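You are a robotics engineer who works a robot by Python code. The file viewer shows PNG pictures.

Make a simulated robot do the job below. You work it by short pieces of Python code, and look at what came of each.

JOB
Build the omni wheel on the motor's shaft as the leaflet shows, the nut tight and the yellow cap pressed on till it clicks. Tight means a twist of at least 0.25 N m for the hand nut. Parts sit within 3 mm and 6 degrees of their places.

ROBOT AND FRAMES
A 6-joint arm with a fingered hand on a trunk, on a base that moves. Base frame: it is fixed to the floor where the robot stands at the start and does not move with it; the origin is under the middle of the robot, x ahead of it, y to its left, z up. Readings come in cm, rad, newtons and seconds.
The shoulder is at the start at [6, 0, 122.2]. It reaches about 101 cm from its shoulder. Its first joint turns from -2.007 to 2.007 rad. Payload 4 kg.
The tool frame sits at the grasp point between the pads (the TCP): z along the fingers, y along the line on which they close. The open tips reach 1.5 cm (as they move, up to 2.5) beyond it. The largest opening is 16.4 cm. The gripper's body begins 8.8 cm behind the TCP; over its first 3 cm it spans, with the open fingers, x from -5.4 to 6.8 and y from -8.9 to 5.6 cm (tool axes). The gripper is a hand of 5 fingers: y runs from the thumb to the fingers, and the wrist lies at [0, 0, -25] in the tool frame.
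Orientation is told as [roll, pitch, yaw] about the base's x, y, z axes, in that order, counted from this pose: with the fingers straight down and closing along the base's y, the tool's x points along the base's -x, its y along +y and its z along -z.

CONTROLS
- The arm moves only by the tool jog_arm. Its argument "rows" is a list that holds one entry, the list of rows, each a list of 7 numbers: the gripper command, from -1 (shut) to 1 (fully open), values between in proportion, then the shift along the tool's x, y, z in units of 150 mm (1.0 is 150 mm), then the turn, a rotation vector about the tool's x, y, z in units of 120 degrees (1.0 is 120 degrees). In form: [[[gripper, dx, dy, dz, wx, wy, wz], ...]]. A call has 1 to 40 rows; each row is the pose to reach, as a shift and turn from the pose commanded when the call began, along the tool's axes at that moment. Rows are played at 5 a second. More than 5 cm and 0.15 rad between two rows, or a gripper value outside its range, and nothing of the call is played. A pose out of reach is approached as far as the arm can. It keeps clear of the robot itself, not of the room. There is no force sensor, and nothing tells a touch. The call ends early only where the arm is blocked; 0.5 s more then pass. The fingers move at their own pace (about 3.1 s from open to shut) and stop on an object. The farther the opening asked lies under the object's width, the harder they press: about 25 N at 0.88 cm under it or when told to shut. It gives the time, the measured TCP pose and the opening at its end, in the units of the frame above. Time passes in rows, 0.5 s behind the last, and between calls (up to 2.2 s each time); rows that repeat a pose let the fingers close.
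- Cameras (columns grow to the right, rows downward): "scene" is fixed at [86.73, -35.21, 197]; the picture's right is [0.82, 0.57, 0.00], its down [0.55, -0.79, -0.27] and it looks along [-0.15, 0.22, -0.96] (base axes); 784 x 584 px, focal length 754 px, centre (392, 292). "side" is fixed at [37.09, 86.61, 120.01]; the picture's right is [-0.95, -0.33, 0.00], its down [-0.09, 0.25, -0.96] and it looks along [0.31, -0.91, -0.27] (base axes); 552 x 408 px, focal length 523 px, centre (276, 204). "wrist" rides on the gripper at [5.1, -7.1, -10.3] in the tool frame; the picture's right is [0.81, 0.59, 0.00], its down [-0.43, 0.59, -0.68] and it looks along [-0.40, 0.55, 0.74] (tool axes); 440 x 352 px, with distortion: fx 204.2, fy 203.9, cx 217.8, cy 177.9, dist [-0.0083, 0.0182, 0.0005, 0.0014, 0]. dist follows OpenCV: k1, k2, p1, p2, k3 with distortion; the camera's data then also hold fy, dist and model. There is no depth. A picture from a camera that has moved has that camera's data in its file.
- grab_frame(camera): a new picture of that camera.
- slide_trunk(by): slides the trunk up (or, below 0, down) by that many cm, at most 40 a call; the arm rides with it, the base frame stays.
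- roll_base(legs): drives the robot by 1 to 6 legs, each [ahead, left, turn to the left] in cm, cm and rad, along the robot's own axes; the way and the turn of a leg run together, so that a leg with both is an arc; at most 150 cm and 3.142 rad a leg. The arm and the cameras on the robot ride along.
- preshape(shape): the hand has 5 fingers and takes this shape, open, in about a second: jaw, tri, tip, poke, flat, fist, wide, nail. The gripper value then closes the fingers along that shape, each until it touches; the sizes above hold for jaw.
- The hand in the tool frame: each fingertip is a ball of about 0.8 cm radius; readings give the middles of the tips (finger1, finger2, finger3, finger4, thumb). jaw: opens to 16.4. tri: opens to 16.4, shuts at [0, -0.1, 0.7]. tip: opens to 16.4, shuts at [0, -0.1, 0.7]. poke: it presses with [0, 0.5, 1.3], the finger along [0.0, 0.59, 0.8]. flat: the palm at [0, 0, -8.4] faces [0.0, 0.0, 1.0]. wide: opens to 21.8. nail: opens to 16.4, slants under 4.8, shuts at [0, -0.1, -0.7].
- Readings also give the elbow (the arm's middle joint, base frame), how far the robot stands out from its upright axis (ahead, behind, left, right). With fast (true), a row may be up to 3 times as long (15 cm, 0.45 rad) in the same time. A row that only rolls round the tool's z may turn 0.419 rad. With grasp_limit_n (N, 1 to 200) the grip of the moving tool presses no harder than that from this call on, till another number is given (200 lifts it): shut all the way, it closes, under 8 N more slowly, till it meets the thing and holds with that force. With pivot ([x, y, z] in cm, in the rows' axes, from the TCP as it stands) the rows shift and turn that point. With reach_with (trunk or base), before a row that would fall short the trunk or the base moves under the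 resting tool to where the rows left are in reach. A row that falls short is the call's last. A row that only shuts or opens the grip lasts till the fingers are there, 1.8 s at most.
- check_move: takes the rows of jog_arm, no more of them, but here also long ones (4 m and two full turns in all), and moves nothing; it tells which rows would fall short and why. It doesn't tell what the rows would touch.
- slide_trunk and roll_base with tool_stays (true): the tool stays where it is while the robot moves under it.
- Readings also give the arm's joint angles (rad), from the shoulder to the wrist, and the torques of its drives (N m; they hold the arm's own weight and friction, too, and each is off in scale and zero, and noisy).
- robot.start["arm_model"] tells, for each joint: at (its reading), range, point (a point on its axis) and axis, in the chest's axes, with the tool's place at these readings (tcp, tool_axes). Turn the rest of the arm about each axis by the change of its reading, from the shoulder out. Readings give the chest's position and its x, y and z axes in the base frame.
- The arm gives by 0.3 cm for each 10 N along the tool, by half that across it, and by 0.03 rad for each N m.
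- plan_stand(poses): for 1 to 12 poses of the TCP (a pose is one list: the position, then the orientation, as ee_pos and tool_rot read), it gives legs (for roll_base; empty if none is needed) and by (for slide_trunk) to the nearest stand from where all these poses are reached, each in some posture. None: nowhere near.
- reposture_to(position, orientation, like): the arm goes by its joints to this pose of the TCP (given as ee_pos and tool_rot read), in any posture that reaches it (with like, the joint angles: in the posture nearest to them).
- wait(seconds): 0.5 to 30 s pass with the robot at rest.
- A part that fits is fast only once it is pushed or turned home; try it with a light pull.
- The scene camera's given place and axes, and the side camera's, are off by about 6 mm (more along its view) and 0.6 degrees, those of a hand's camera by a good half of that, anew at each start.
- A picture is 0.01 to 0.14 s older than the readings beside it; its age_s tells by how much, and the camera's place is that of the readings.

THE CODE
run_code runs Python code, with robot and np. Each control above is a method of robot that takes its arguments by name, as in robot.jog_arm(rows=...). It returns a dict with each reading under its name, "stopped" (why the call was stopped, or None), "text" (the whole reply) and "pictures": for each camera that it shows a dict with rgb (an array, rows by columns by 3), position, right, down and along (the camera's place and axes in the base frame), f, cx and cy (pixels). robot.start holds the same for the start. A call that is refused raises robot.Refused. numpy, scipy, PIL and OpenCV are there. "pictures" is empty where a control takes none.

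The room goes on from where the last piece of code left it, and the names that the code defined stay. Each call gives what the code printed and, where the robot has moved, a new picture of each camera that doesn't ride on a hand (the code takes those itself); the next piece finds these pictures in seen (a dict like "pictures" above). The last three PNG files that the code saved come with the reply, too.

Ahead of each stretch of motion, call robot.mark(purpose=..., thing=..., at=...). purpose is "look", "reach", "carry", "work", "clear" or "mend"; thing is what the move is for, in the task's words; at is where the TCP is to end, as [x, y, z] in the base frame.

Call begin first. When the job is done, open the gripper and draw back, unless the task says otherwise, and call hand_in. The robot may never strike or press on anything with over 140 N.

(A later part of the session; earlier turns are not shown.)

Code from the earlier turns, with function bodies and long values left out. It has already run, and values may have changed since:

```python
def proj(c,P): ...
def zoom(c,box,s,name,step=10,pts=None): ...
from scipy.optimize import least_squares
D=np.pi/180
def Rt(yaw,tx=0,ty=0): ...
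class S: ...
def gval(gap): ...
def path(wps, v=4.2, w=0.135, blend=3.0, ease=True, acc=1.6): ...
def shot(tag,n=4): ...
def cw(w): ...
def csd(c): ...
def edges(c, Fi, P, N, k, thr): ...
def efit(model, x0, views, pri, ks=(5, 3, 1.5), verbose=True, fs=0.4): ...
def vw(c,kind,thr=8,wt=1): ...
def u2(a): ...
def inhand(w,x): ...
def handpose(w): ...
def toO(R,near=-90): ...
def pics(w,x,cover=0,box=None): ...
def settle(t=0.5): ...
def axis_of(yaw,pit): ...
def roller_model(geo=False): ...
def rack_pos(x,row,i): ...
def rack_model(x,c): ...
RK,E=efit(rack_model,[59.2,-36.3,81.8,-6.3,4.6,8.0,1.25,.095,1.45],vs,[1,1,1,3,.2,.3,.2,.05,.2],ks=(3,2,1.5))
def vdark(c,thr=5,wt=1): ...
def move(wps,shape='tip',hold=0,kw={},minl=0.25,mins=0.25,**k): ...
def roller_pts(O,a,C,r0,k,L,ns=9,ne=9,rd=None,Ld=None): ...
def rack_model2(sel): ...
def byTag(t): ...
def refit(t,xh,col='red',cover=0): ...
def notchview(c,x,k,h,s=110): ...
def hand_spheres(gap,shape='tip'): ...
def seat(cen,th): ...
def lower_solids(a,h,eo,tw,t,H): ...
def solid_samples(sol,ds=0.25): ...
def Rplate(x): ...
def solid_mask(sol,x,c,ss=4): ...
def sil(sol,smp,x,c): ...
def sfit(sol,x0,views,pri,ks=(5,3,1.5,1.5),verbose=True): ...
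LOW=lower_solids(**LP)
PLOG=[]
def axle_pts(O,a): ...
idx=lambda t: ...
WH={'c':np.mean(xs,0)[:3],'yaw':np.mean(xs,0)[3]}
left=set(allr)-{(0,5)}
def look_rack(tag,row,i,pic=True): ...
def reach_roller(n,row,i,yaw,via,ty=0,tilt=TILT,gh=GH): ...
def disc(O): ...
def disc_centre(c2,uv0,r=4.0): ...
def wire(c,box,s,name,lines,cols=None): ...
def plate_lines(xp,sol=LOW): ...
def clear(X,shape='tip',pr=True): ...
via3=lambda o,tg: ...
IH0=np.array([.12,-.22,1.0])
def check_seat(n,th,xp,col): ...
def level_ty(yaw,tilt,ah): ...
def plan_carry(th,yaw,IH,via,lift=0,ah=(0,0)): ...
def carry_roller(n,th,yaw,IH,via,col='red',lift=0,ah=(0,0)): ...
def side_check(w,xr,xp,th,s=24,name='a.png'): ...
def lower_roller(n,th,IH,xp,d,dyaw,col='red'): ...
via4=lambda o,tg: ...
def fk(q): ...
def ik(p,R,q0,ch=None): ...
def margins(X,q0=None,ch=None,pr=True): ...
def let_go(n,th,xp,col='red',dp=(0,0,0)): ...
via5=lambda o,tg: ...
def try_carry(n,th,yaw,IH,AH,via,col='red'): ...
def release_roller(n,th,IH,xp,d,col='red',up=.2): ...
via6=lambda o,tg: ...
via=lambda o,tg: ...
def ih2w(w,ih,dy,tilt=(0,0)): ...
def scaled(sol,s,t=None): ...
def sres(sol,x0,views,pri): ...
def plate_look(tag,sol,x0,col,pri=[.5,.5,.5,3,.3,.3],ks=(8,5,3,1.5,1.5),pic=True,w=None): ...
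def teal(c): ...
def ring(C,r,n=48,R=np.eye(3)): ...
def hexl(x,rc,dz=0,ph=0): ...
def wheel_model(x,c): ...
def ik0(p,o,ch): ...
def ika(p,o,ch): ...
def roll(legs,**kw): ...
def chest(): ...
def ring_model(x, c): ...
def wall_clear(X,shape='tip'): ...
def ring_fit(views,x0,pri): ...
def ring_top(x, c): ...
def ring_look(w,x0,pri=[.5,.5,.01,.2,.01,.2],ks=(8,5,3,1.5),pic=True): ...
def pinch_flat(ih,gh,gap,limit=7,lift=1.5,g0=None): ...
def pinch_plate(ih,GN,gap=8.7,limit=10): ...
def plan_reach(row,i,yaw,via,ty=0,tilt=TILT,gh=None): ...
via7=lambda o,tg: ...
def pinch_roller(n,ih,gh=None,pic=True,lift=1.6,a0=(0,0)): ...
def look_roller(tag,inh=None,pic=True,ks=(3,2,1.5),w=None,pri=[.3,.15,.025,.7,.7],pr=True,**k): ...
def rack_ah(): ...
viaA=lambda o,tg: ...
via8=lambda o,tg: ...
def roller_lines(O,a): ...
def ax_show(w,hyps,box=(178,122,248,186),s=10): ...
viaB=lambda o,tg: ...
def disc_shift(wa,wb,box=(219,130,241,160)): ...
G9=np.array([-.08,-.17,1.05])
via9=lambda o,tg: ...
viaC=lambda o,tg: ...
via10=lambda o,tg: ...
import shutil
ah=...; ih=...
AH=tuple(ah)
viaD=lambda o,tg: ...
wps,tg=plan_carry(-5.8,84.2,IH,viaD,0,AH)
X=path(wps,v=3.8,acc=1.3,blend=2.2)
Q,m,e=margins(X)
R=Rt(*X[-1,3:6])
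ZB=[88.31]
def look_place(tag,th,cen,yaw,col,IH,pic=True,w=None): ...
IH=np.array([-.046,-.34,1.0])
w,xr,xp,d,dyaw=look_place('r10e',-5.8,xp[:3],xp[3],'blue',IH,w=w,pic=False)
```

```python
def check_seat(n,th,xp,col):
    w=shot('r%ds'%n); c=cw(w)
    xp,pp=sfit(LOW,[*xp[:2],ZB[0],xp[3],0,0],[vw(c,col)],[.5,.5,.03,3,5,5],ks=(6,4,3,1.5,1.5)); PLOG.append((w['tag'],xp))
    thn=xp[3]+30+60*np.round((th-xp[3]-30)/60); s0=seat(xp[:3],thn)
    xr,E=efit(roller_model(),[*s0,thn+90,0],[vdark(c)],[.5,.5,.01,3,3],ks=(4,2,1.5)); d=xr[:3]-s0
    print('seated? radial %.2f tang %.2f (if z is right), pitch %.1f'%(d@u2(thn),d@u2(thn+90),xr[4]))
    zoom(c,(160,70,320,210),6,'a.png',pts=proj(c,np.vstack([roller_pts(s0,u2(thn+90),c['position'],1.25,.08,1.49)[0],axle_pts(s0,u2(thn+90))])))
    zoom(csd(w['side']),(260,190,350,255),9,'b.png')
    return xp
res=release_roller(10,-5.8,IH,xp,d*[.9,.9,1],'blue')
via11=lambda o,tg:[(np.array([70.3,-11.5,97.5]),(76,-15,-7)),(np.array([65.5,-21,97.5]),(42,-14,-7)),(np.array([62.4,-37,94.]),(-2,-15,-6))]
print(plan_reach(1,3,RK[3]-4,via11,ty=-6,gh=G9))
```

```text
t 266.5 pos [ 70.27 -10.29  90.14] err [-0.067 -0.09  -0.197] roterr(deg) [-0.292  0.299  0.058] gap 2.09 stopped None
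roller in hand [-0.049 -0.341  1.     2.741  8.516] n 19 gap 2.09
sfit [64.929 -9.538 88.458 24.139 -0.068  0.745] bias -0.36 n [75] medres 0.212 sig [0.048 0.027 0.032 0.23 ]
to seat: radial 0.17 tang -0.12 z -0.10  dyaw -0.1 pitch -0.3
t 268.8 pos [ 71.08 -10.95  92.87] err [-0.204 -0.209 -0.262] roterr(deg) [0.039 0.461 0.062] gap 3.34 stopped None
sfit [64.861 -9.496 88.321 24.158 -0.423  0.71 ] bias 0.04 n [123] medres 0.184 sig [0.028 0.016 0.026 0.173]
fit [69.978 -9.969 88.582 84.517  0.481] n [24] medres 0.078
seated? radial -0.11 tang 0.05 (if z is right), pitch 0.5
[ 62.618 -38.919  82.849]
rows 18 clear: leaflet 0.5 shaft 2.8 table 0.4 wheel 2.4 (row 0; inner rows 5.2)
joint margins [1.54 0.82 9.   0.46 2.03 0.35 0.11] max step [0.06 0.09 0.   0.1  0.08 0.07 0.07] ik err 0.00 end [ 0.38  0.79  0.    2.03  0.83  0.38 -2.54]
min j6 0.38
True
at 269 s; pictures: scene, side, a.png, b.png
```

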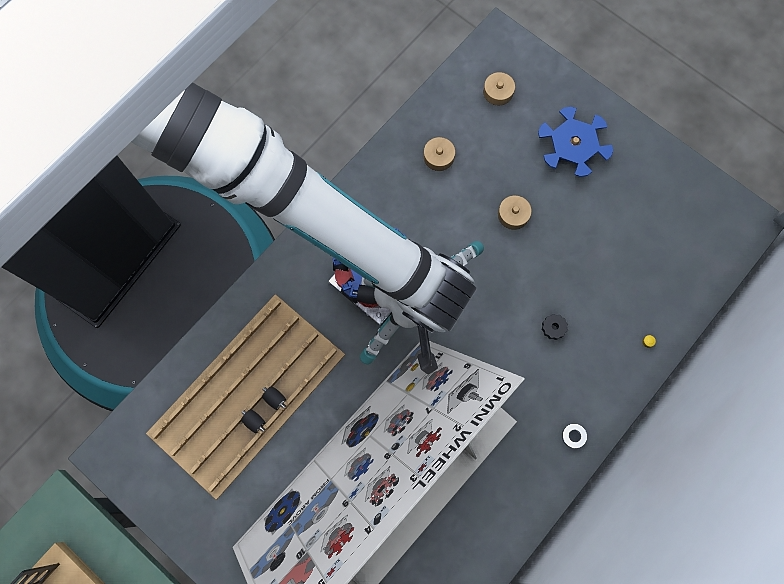

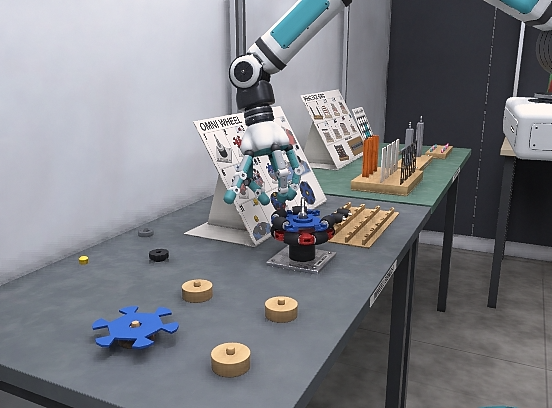

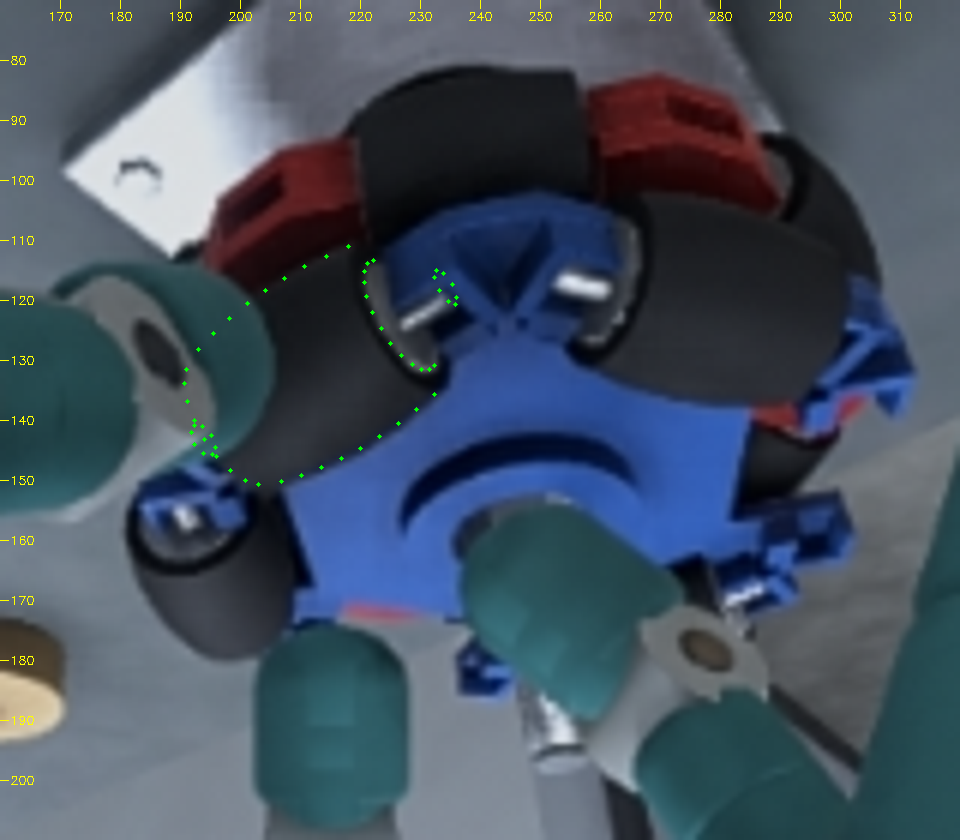

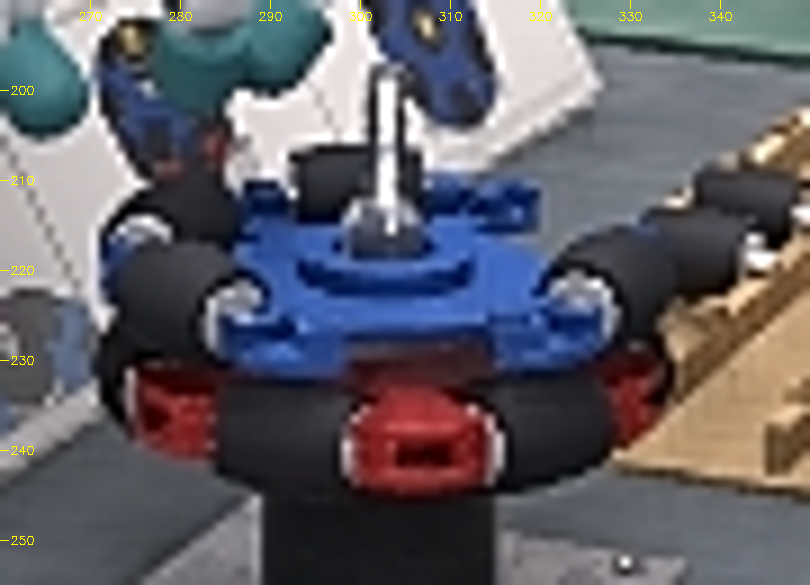

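```python
def sfit(sol,x0,views,pri,ks=(5,3,1.5,1.5),verbose=True):
    smp=solid_samples(sol); x=np.array(x0,float); x0=x.copy(); pri=np.array(pri,float); free=np.r_[pri>=.04,True]
    for k in ks:
        E=[]
        for c,Fi,thr,wt in views:
            P,T,No=sil(sol,smp,x,c); Rm=Rplate(x)
            q,n,ok=edges(c,Fi,P@Rm.T+x[:3],(T@Rm.T,No),k if 'dist' in c else min(k,2.5),thr); E.append((P[ok],q[ok],n[ok]))
        y0=np.r_[x[:6],0]
        def res(z):
            y=y0.copy(); y[free]=z; Rm=Rplate(y)
            return np.concatenate([wt*(((proj(c,P@Rm.T+y[:3])-q)*n).sum(1)+y[6]) for (c,Fi,thr,wt),(P,q,n) in zip(views,E)]+[(y[:6]-x0[:6])/pri*0.4,[y[6]/.3*.4]])
        o=least_squares(res,y0[free],loss='cauchy',f_scale=0.4*max(1,k/2),x_scale=np.r_[pri,.3][free]); y0[free]=o.x; x=y0[:6]
    if verbose: print('sfit',x,'bias %.2f'%y0[6],'n',[len(e[0]) for e in E],'medres',np.median(np.abs(o.fun)).round(3))
    return x,[proj(v[0],e[0]@Rplate(x).T+x[:3]) for v,e in zip(views,E)]
w,ih=reach_roller(11,1,3,RK[3]-4,via11,ty=-6,gh=G9)
shutil.copy('a.png','c.png')
if abs(ih[0]-G9[0])<.4 and abs(ih[1]-G9[1])<.55 and 3.4<ih[2]<4.15:
    AHP=rack_ah(); w,xr,ih,ah=pinch_roller(11,ih+[0,0,.03],G9); left.discard((1,3))
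    _,xr,ih2,ah2=look_roller('',inh=[ih[0],-.27],w=w,ks=(3,2,1.5),pri=[.3,.15,.025,3,5],pic=False)
    ax_show(w,[(ih,ah),(ih2,ah2)])
```

```text
rows 16 clear: leaflet 2.1 shaft 2.8 table 3.1 wheel 2.3 (row 0; inner rows 5.2)
t 272.5 pos [ 62.12 -39.85  85.76] err [-0.081 -0.275  0.222] roterr(deg) [ 0.274  0.243 -0.17 ] gap 3.34 stopped None
rack fit [ 62.836 -38.836  81.935] roller [0.001 0.007 0.001] n 29 in hand [-0.19   0.086  3.964]
t 276.4 pos [ 62.69 -38.93  84.36] err [-0.101 -0.265 -0.028] roterr(deg) [ 0.251  0.131 -0.17 ] gap 2.43 stopped None
[[9.99, -3.17, 0.0], [1.18, 1.65, 0.62], [-1.16, 1.66, 0.68], [-9.81, -3.19, 0.07], [0.09, -2.01, 0.61]]
roller in hand [-0.06  -0.123  0.985  2.607  6.16 ] n 26 gap 2.43
roller in hand [-0.058 -0.126  0.989  2.577  6.337] n 25 gap 2.43
at 276 s; pictures: scene, side, c.png, a.png
```

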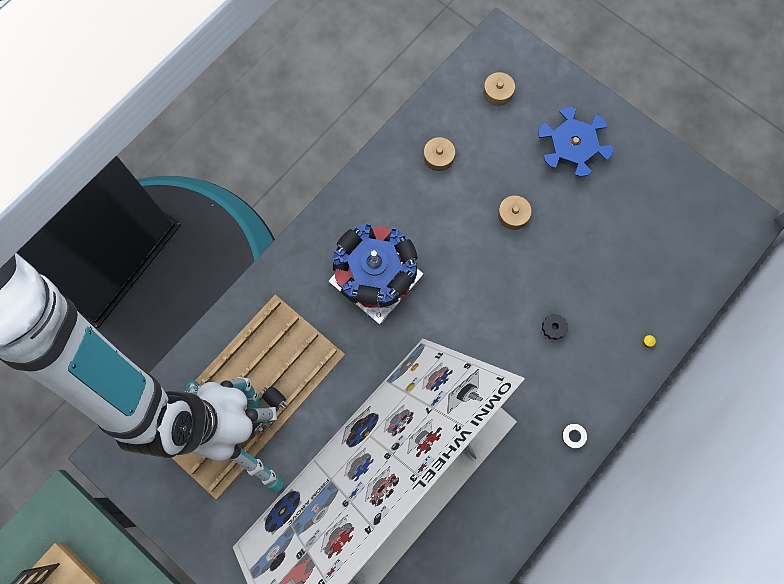

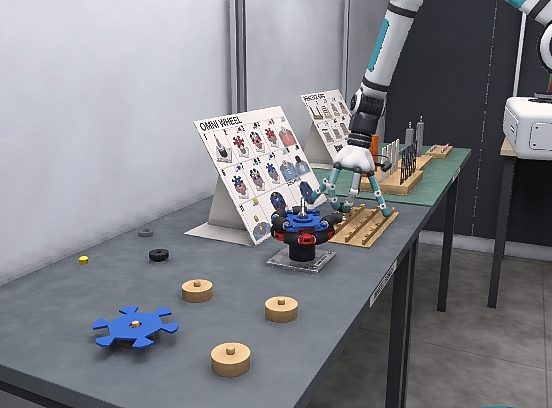

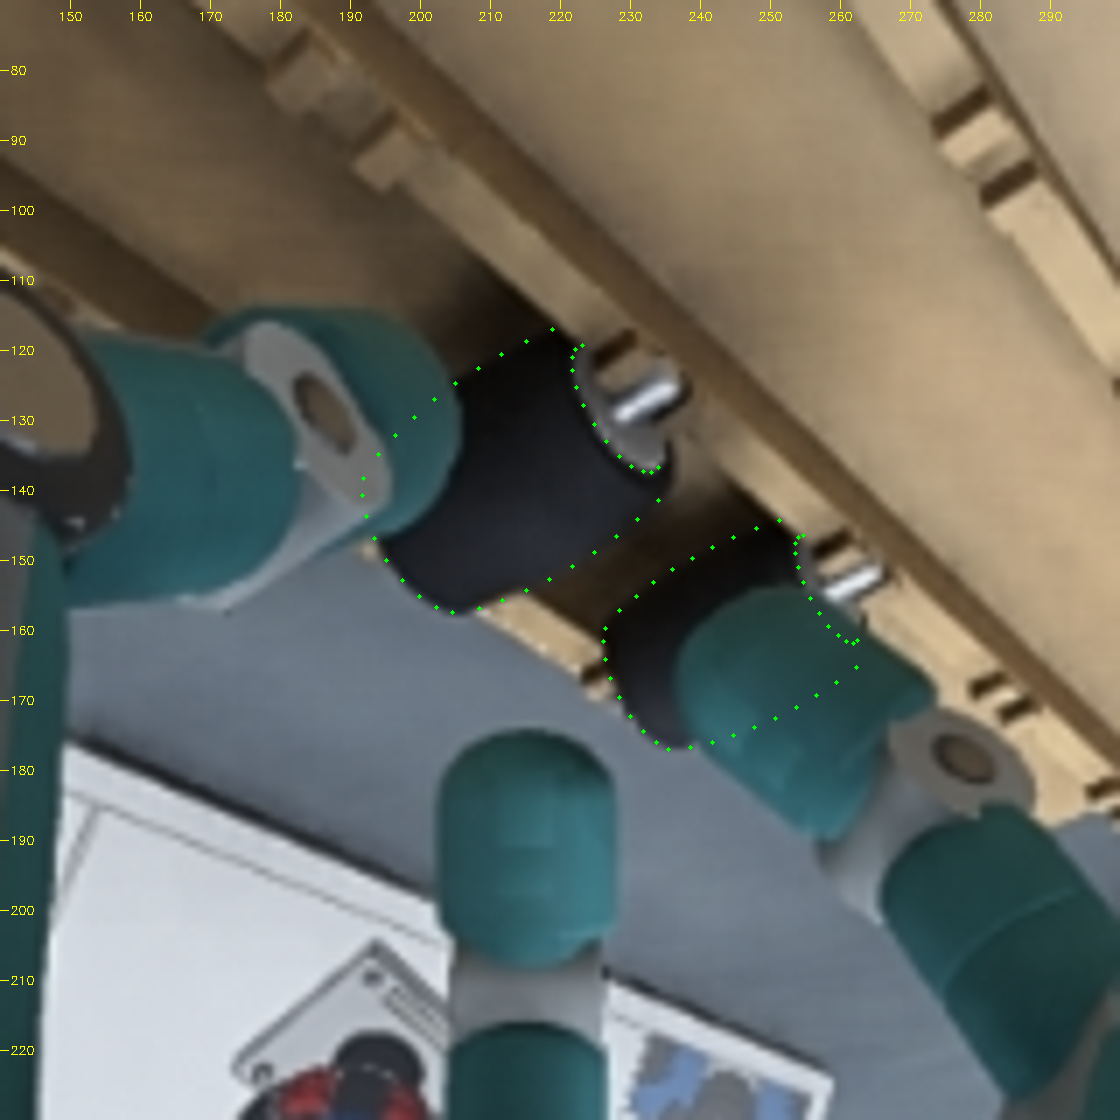

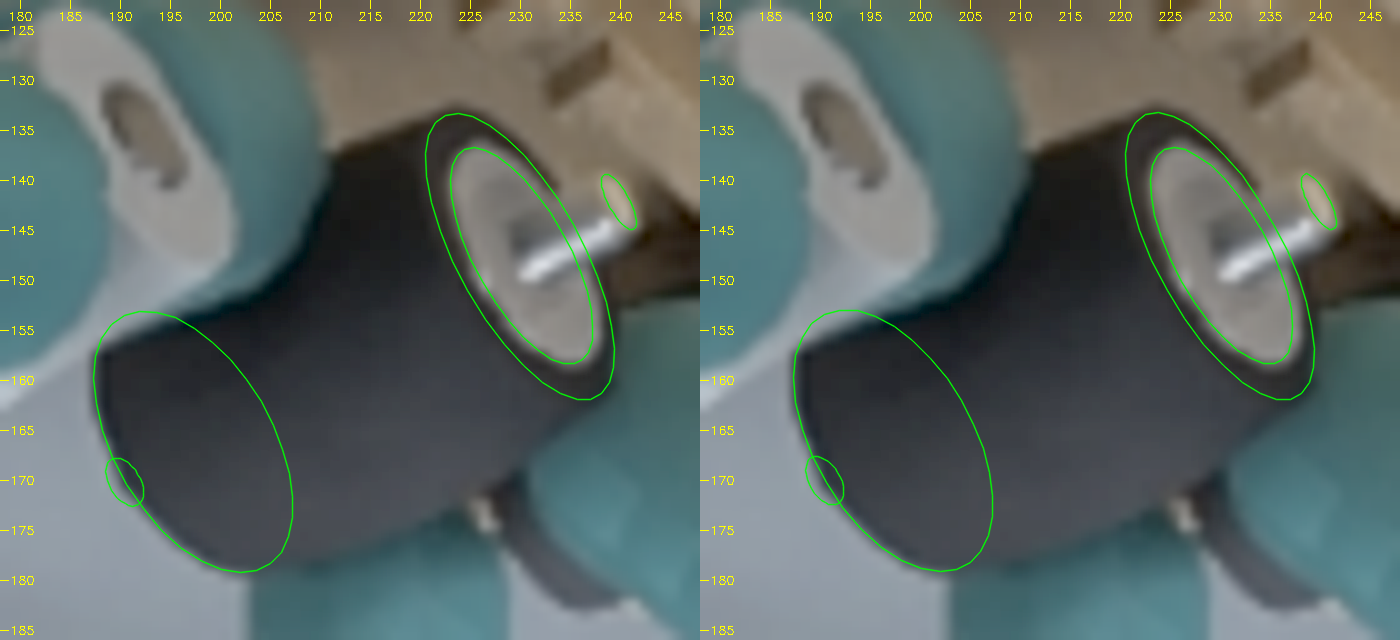

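```python
def fit_depth(w,ih,ah):
    global AHP; AHP=list(ah)
    _,_,i,a=look_roller('',inh=ih,w=w,ks=(2,1.5,1.5),pri=[.5,.5,1.,1.,1.],pic=False,pr=False); return i.round(3),a.round(1),w['tips'][[1,2,4]].tolist()
for t,i_,a_ in (('r8c2',[-.088,-.272],[-.15,1.7]),('r9c',[.026,-.271],[2.4,8]),('r10c',[-.091,-.259],[2.7,8.5]),('r11c',[-.06,-.123],[2.6,7.5])):
    print(t,fit_depth(byTag(t),i_,a_))
```

```text
r8c2 (array([-0.089, -0.267,  1.007]), array([-0.1,  1.7]), [[1.08, 1.46, 0.74], [-1.01, 1.59, 0.58], [-0.08, -1.93, 0.54]])
r9c (array([ 0.011, -0.258,  1.031]), array([2.2, 7.9]), [[1.14, 1.61, 0.66], [-1.18, 1.63, 0.71], [0.02, -1.8, 0.74]])
r10c (array([-0.075, -0.273,  0.968]), array([2.8, 8.7]), [[0.99, 1.61, 0.63], [-1.28, 1.61, 0.61], [-0.02, -1.94, 0.71]])
r11c (array([ 0.066, -0.235,  0.773]), array([3.7, 7.9]), [[1.18, 1.65, 0.62], [-1.16, 1.66, 0.68], [0.09, -2.01, 0.61]])
at 276 s; pictures: none, as the robot has not moved
```

```python
IH=np.array([.06,-.23,.79]); IH0[2]=.79; AH=(3.5,7.8); AHP=list(AH); WT=-23
viaE=lambda o,tg:[(np.array([61.8,-37,91.]),(-13,-16,-6)),(np.array([61.3,-20,95.]),(-32,-21,-7)),(tg+[-.3,-.6,4.6],o)]
wps,tg=plan_carry(-125.8,-35.8,IH,viaE,0,AH); print(tg,wps[-1]); X=path(wps,v=3.8,acc=1.3,blend=2.2); clear(X,'hold'); Q,m,e=margins(X); print(Q[:,5].round(2),Q[:,4].round(2))
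print(np.round(clear(np.r_[tg,X[-1,3:]][None],'hold'),1)); margins(np.r_[tg,X[-1,3:]][None],q0=Q[-1])
R=Rt(*X[-1,3:6]); Y=np.array([np.r_[tg-R[:,2]*s,X[-1,3:6]+[0,t,0],gval(3.3)] for s,t in((0,0),(1.2,0),(2.2,1.2),(3.0,2.5))]); print(clear(Y)); margins(Y,q0=Q[-1]);
```

```text
[ 61.896 -13.866  89.649] (array([ 61.896, -13.866,  91.349]), array([-39.563, -23.   ,  -6.28 ]), np.float64(-0.8292682926829268), 1.5)
rows 12 clear: leaflet 1.8 shaft 2.2 table 2.1 wheel -0.9 (row 11; inner rows 4.1)
joint margins [1.59 0.69 9.   0.21 0.86 0.97 0.41] max step [0.1  0.09 0.   0.06 0.28 0.05 0.21] ik err 0.00 end [-0.24  0.5   0.    2.32  2.    0.16 -2.59]
[0.4  0.42 0.44 0.42 0.38 0.33 0.29 0.23 0.18 0.15 0.15 0.16] [0.78 0.75 0.73 0.8  0.89 0.99 1.09 1.2  1.39 1.67 1.89 2.  ]
rows 1 clear: leaflet 10.4 shaft 1.8 table 6.0 wheel -1.0 (row 0; inner rows 9.0)
[10.4  1.8  6. ]
joint margins [1.71 0.86 9.   0.26 0.66 1.24 0.21] max step  ik err 0.00 end [-0.24  0.55  0.    2.3   2.2   0.18 -2.79]
rows 4 clear: leaflet 10.5 shaft 1.3 table 6.9 wheel -1.0 (row 0; inner rows 9.0)
(np.float64(10.453212212189637), np.float64(1.2699647652644908), np.float64(6.87650028993464))
joint margins [1.71 0.77 9.   0.23 0.66 1.24 0.21] max step [0.01 0.04 0.   0.02 0.31 0.03 0.31] ik err 0.00 end [-0.25  0.45  0.    2.34  1.58  0.12 -2.17]
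at 276 s; pictures: none, as the robot has not moved
```

```python
WT=-21
viaE=lambda o,tg:[(np.array([61.8,-37,91.]),(-13,-16,-6)),(np.array([61.6,-20,95.]),(-32,-19,-7)),(tg+[-.2,-.6,4.4],o+[0,1,0])]
w,xr,xp,d,dyaw=carry_roller(11,-125.8,-35.8,IH,viaE,'blue',ah=AH); print(disc_shift(byTag('r11c'),w),S.r['joint angles']); side_check(w,xr,xp,-125.8,name='c.png')
```

```text
rows 12 clear: leaflet 1.8 shaft 2.2 table 2.1 wheel -0.9 (row 11; inner rows 4.1)
t 280.0 pos [ 61.84 -14.12  91.23] err [-0.073 -0.277 -0.122] roterr(deg) [-0.458  0.225 -0.058] gap 2.53 stopped None
roller in hand [ 0.044 -0.251  0.79   3.5    7.787] n 25 gap 2.53
sfit [65.353 -9.412 88.31  24.288  0.419 -0.338] bias 0.39 n [75] medres 0.238
to seat: radial -0.24 tang -0.14 z -1.62  dyaw 0.1 pitch 0.2
(np.float64(-0.5), np.float64(-0.25), 0.7484880685806274) [-0.251, 0.497, 0.0, 2.3, 1.728, 0.117, -2.316]
at 280 s; pictures: scene, side, a.png, b.png, c.png
```

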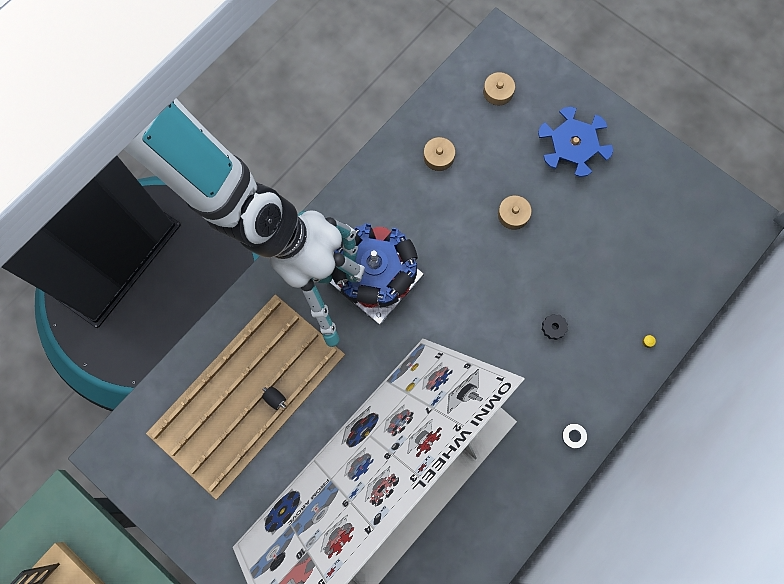

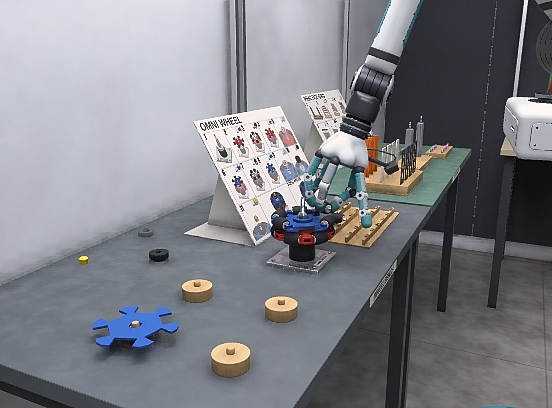

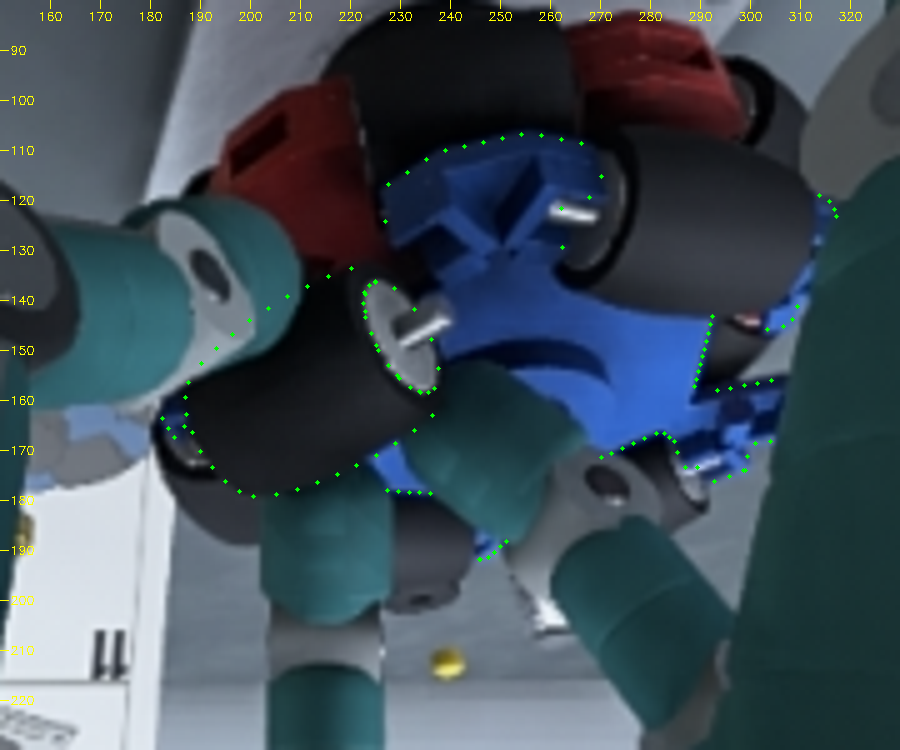

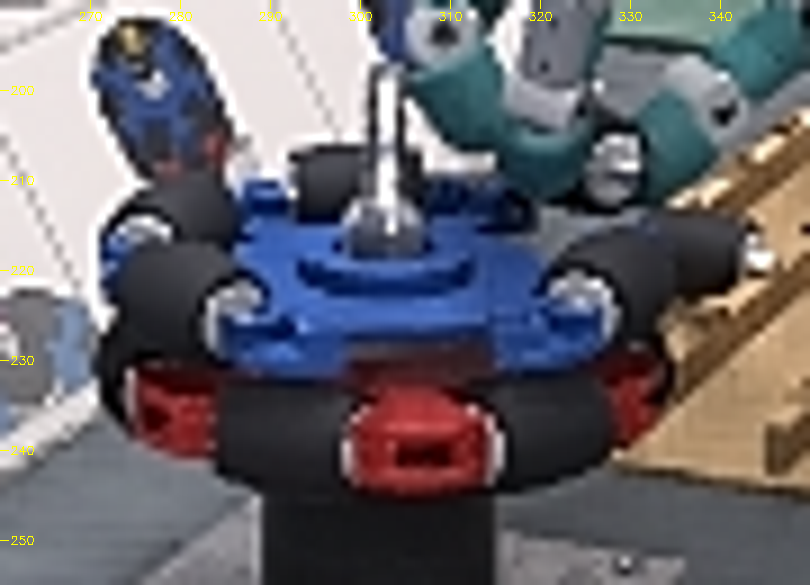

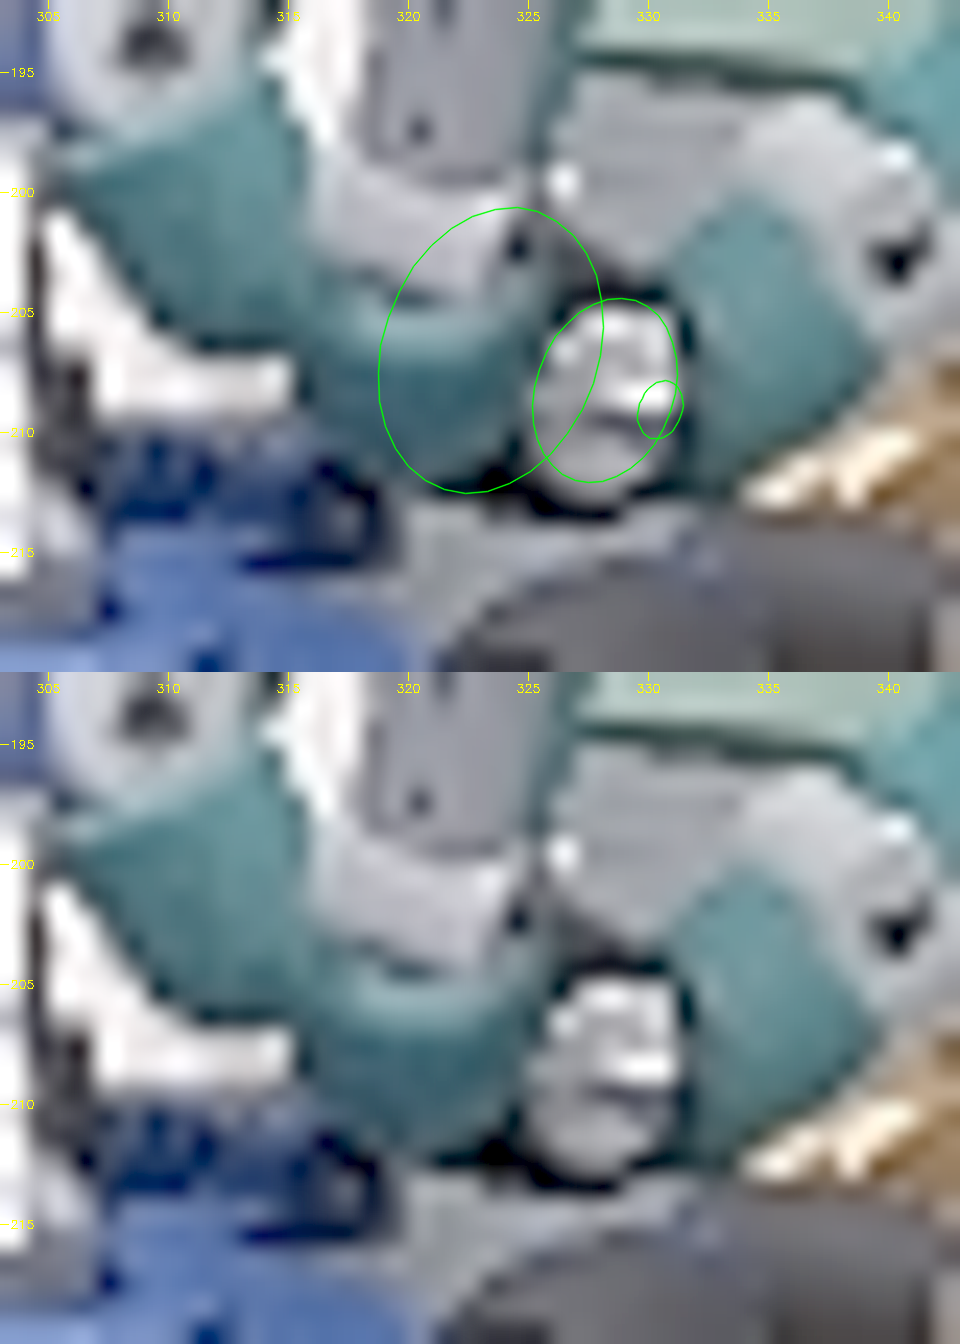

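```python
w,xr,xp,d,dyaw=lower_roller(11,-125.8,IH,xp,d*[.8,.8,1],dyaw,'blue'); side_check(w,xr,xp,-125.8,name='c.png')
```

```text
t 280.9 pos [ 61.94 -13.78  90.46] err [ 0.006 -0.163 -0.024] roterr(deg) [-0.459  0.225 -0.001] gap 2.38 stopped None
roller in hand [ 0.037 -0.231  0.79   3.494  7.842] n 22 gap 2.38
sfit [65.368 -9.399 88.31  24.886  0.548  0.003] bias 0.60 n [61] medres 0.203
to seat: radial 0.03 tang -0.02 z -0.78  dyaw 0.6 pitch 0.1
at 281 s; pictures: scene, side, a.png, b.png, c.png
```

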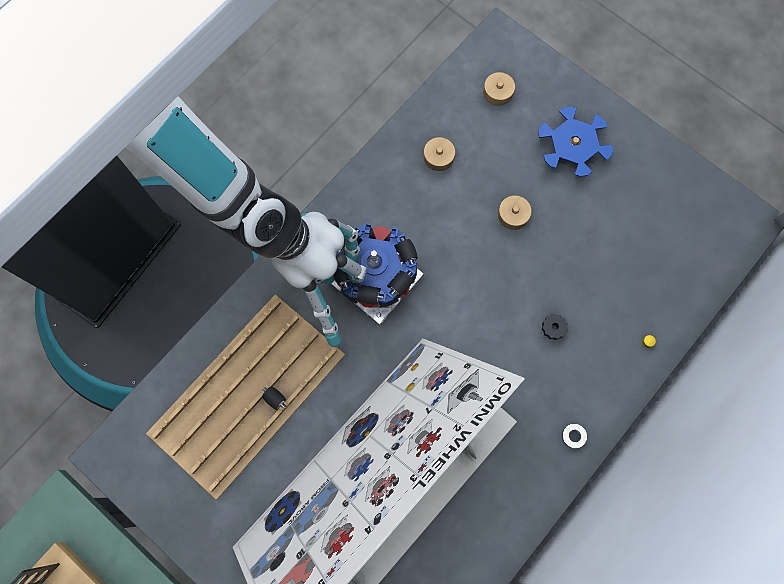

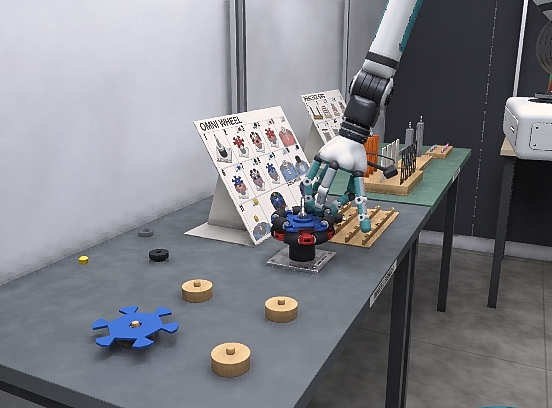

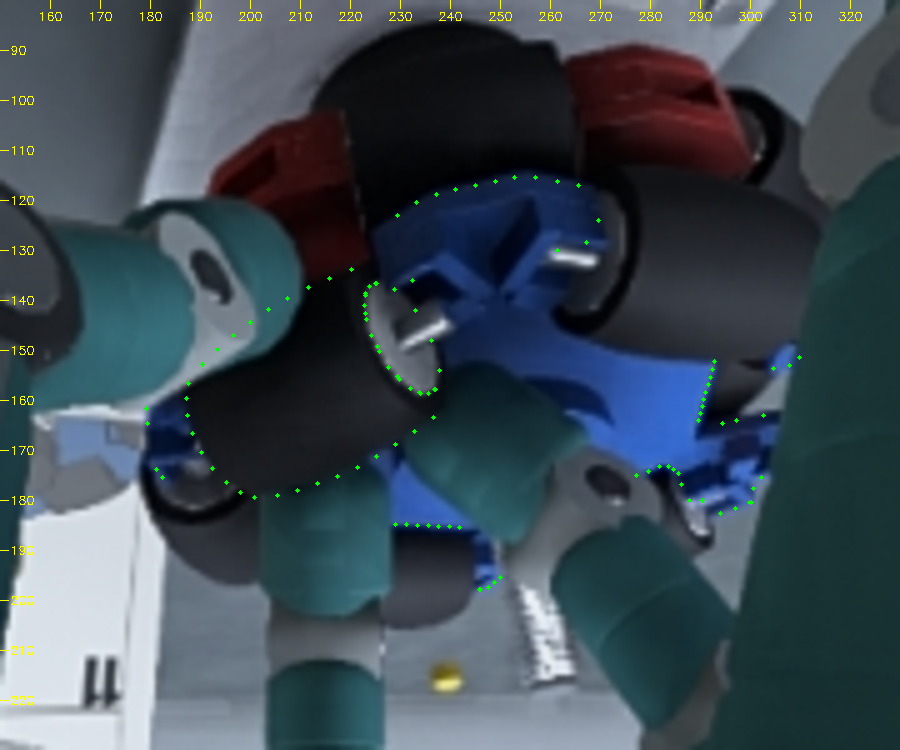

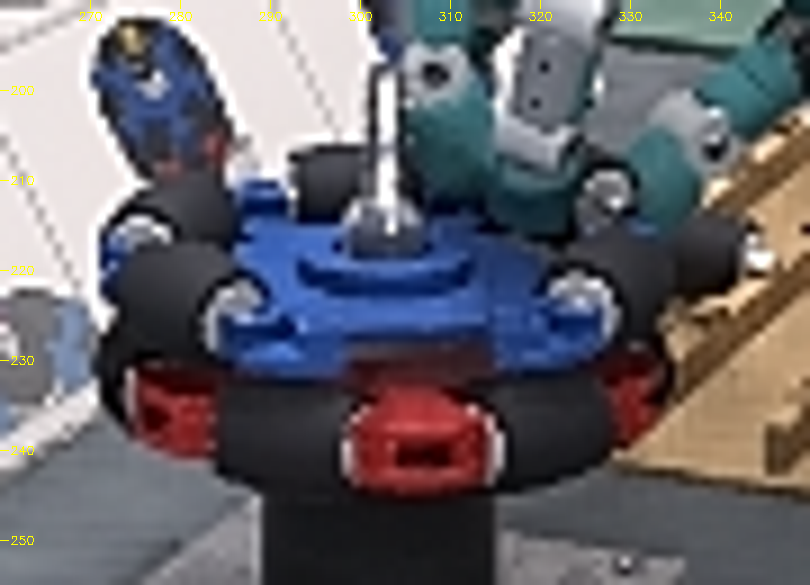

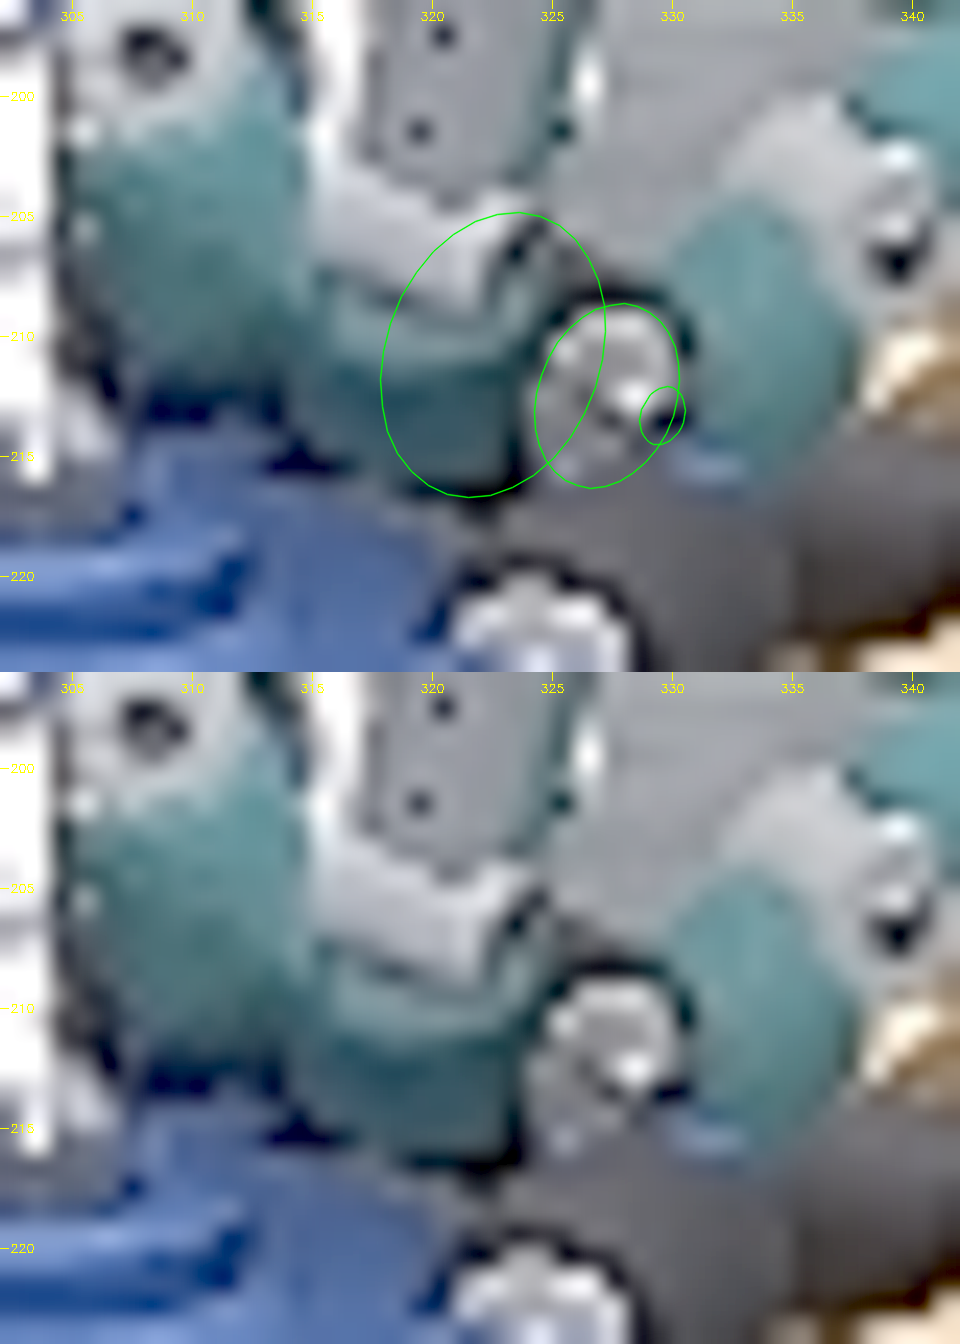

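```python
res=release_roller(11,-125.8,IH,xp,d,'blue',up=.24); print(S.r['joint angles'])
```

```text
t 281.7 pos [ 61.82 -13.99  89.92] err [-0.082 -0.364 -0.02 ] roterr(deg) [-0.459  0.225 -0.001] gap 2.38 stopped None
roller in hand [ 0.029 -0.226  0.789  3.473  7.831] n 25 gap 2.38
sfit [65.252 -9.438 88.31  24.906 -0.33  -0.19 ] bias 0.51 n [63] medres 0.247
to seat: radial 0.01 tang -0.08 z -0.27  dyaw 0.6 pitch 0.0
t 284.2 pos [ 61.04 -14.48  92.57] err [ 0.076 -0.242 -0.153] roterr(deg) [-0.157  0.234  0.101] gap 3.27 stopped None
sfit [65.355 -9.41  88.31  24.933  0.53  -0.16 ] bias 0.39 n [116] medres 0.183
fit [ 62.411 -13.69   88.571 -35.918   0.83 ] n [24] medres 0.102
seated? radial -0.06 tang 0.05 (if z is right), pitch 0.8
[-0.26, 0.447, 0.0, 2.313, 1.025, 0.106, -1.609]
at 284 s; pictures: scene, side, a.png, b.png
```

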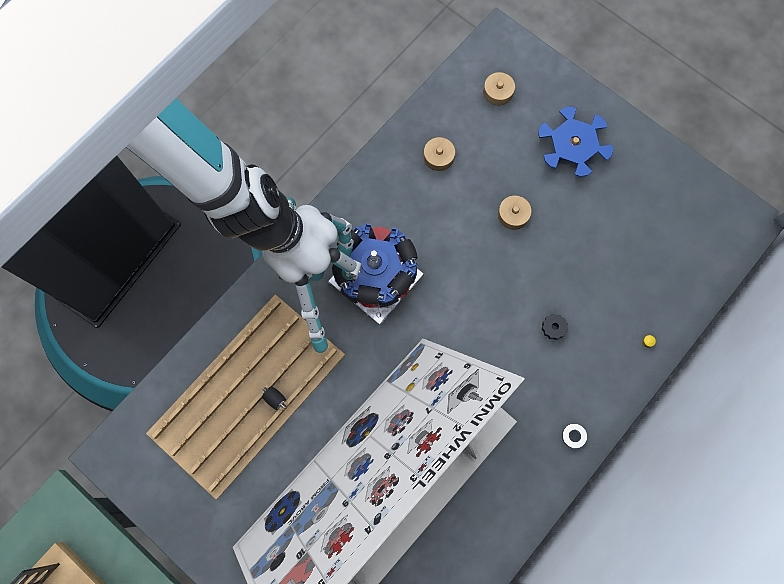

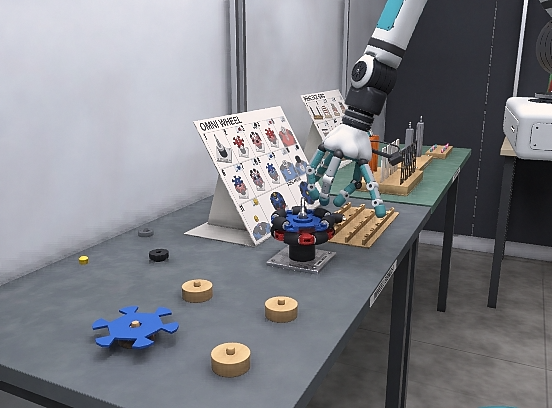

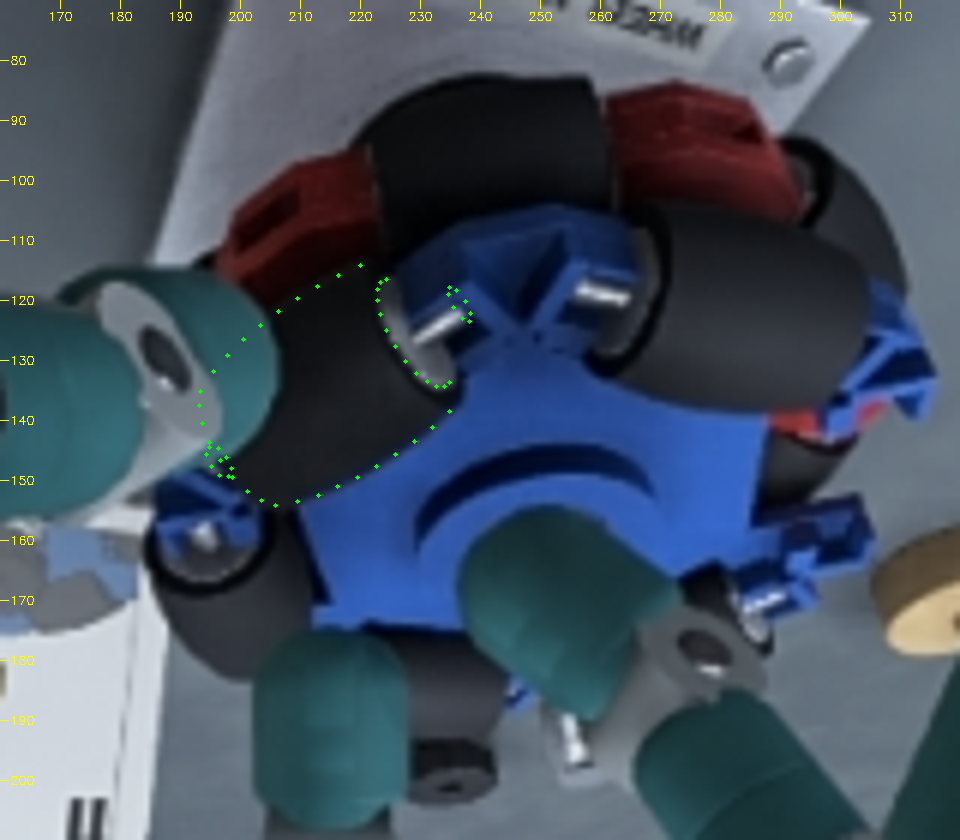

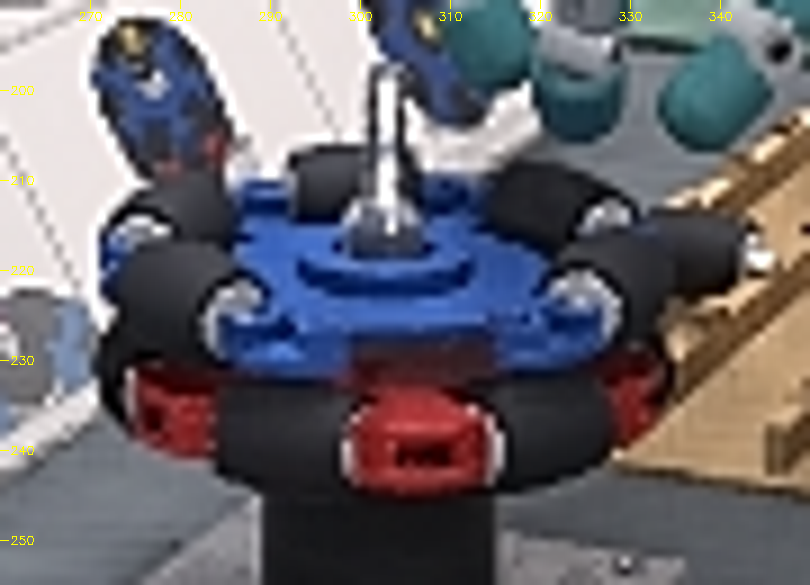

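```python
WH['yaw']=24.8; WT=-20; IH0[2]=1.0
G12=np.array([-.03,-.17,1.05])
via12=lambda o,tg:[(np.array([60.3,-16.5,96.5]),(-46,-12,-4)),(np.array([58.5,-27,96.5]),(-110,-9,0)),(np.array([61,-33,93.]),(-177,-14,3))]
print(plan_reach(1,2,RK[3]-180,via12,ty=4,gh=G12))
```

```text
[ 63.299 -34.176  82.862]
rows 25 clear: leaflet 0.2 shaft 3.1 table 0.4 wheel 2.3 (row 0; inner rows 4.9)
joint margins [1.7  0.62 9.   0.24 2.1  0.94 0.59] max step [0.02 0.09 0.   0.06 0.37 0.1  0.43] ik err 0.00 end [-0.02  0.8   0.    2.02 -0.76  0.39  2.41]
min j6 0.14
True
at 284 s; pictures: none, as the robot has not moved
```

```python
w,ih=reach_roller(12,1,2,RK[3]-180,via12,ty=4,gh=G12)
shutil.copy('a.png','c.png')
if abs(ih[0]-G12[0])<.4 and abs(ih[1]-G12[1])<.55 and 3.4<ih[2]<4.15:
    AHP=rack_ah(); w,xr,ih,ah=pinch_roller(12,ih,G12); left.discard((1,2))
    _,xr,ih2,ah2=look_roller('',inh=[ih[0],-.27],w=w,ks=(3,2,1.5),pri=[.3,.15,.025,3,5],pic=False)
    ih3,ah3,_=fit_depth(w,ih2,ah2); print(ih3,ah3)
    ax_show(w,[(ih2,ah2),(ih3,ah3)])
```

```text
rows 23 clear: leaflet 1.7 shaft 3.1 table 3.1 wheel 2.3 (row 0; inner rows 4.8)
t 289.2 pos [ 63.19 -33.73  85.57] err [ 0.006 -0.294  0.01 ] roterr(deg) [-0.083  0.09  -0.123] gap 3.38 stopped None
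rack fit [ 63.473 -34.405  81.826] roller [-0.008 -0.027  0.003] n 31 in hand [-0.011 -0.359  3.835]
t 292.0 pos [ 63.2  -34.2   84.41] err [-0.137 -0.208 -0.019] roterr(deg) [-0.094 -0.024  0.049] gap 2.25 stopped None
[[9.02, -3.0, 0.42], [1.19, 1.48, 0.69], [-1.08, 1.57, 0.68], [-9.73, -3.11, 0.07], [-0.08, -2.04, 0.65]]
roller in hand [ 0.272 -0.278  0.999  1.056 -2.826] n 29 gap 2.25
roller in hand [ 0.272 -0.28   0.998  1.023 -2.852] n 29 gap 2.25
[ 0.28  -0.287  0.984] [ 1.1 -2.7]
at 292 s; pictures: scene, side, c.png, a.png
```

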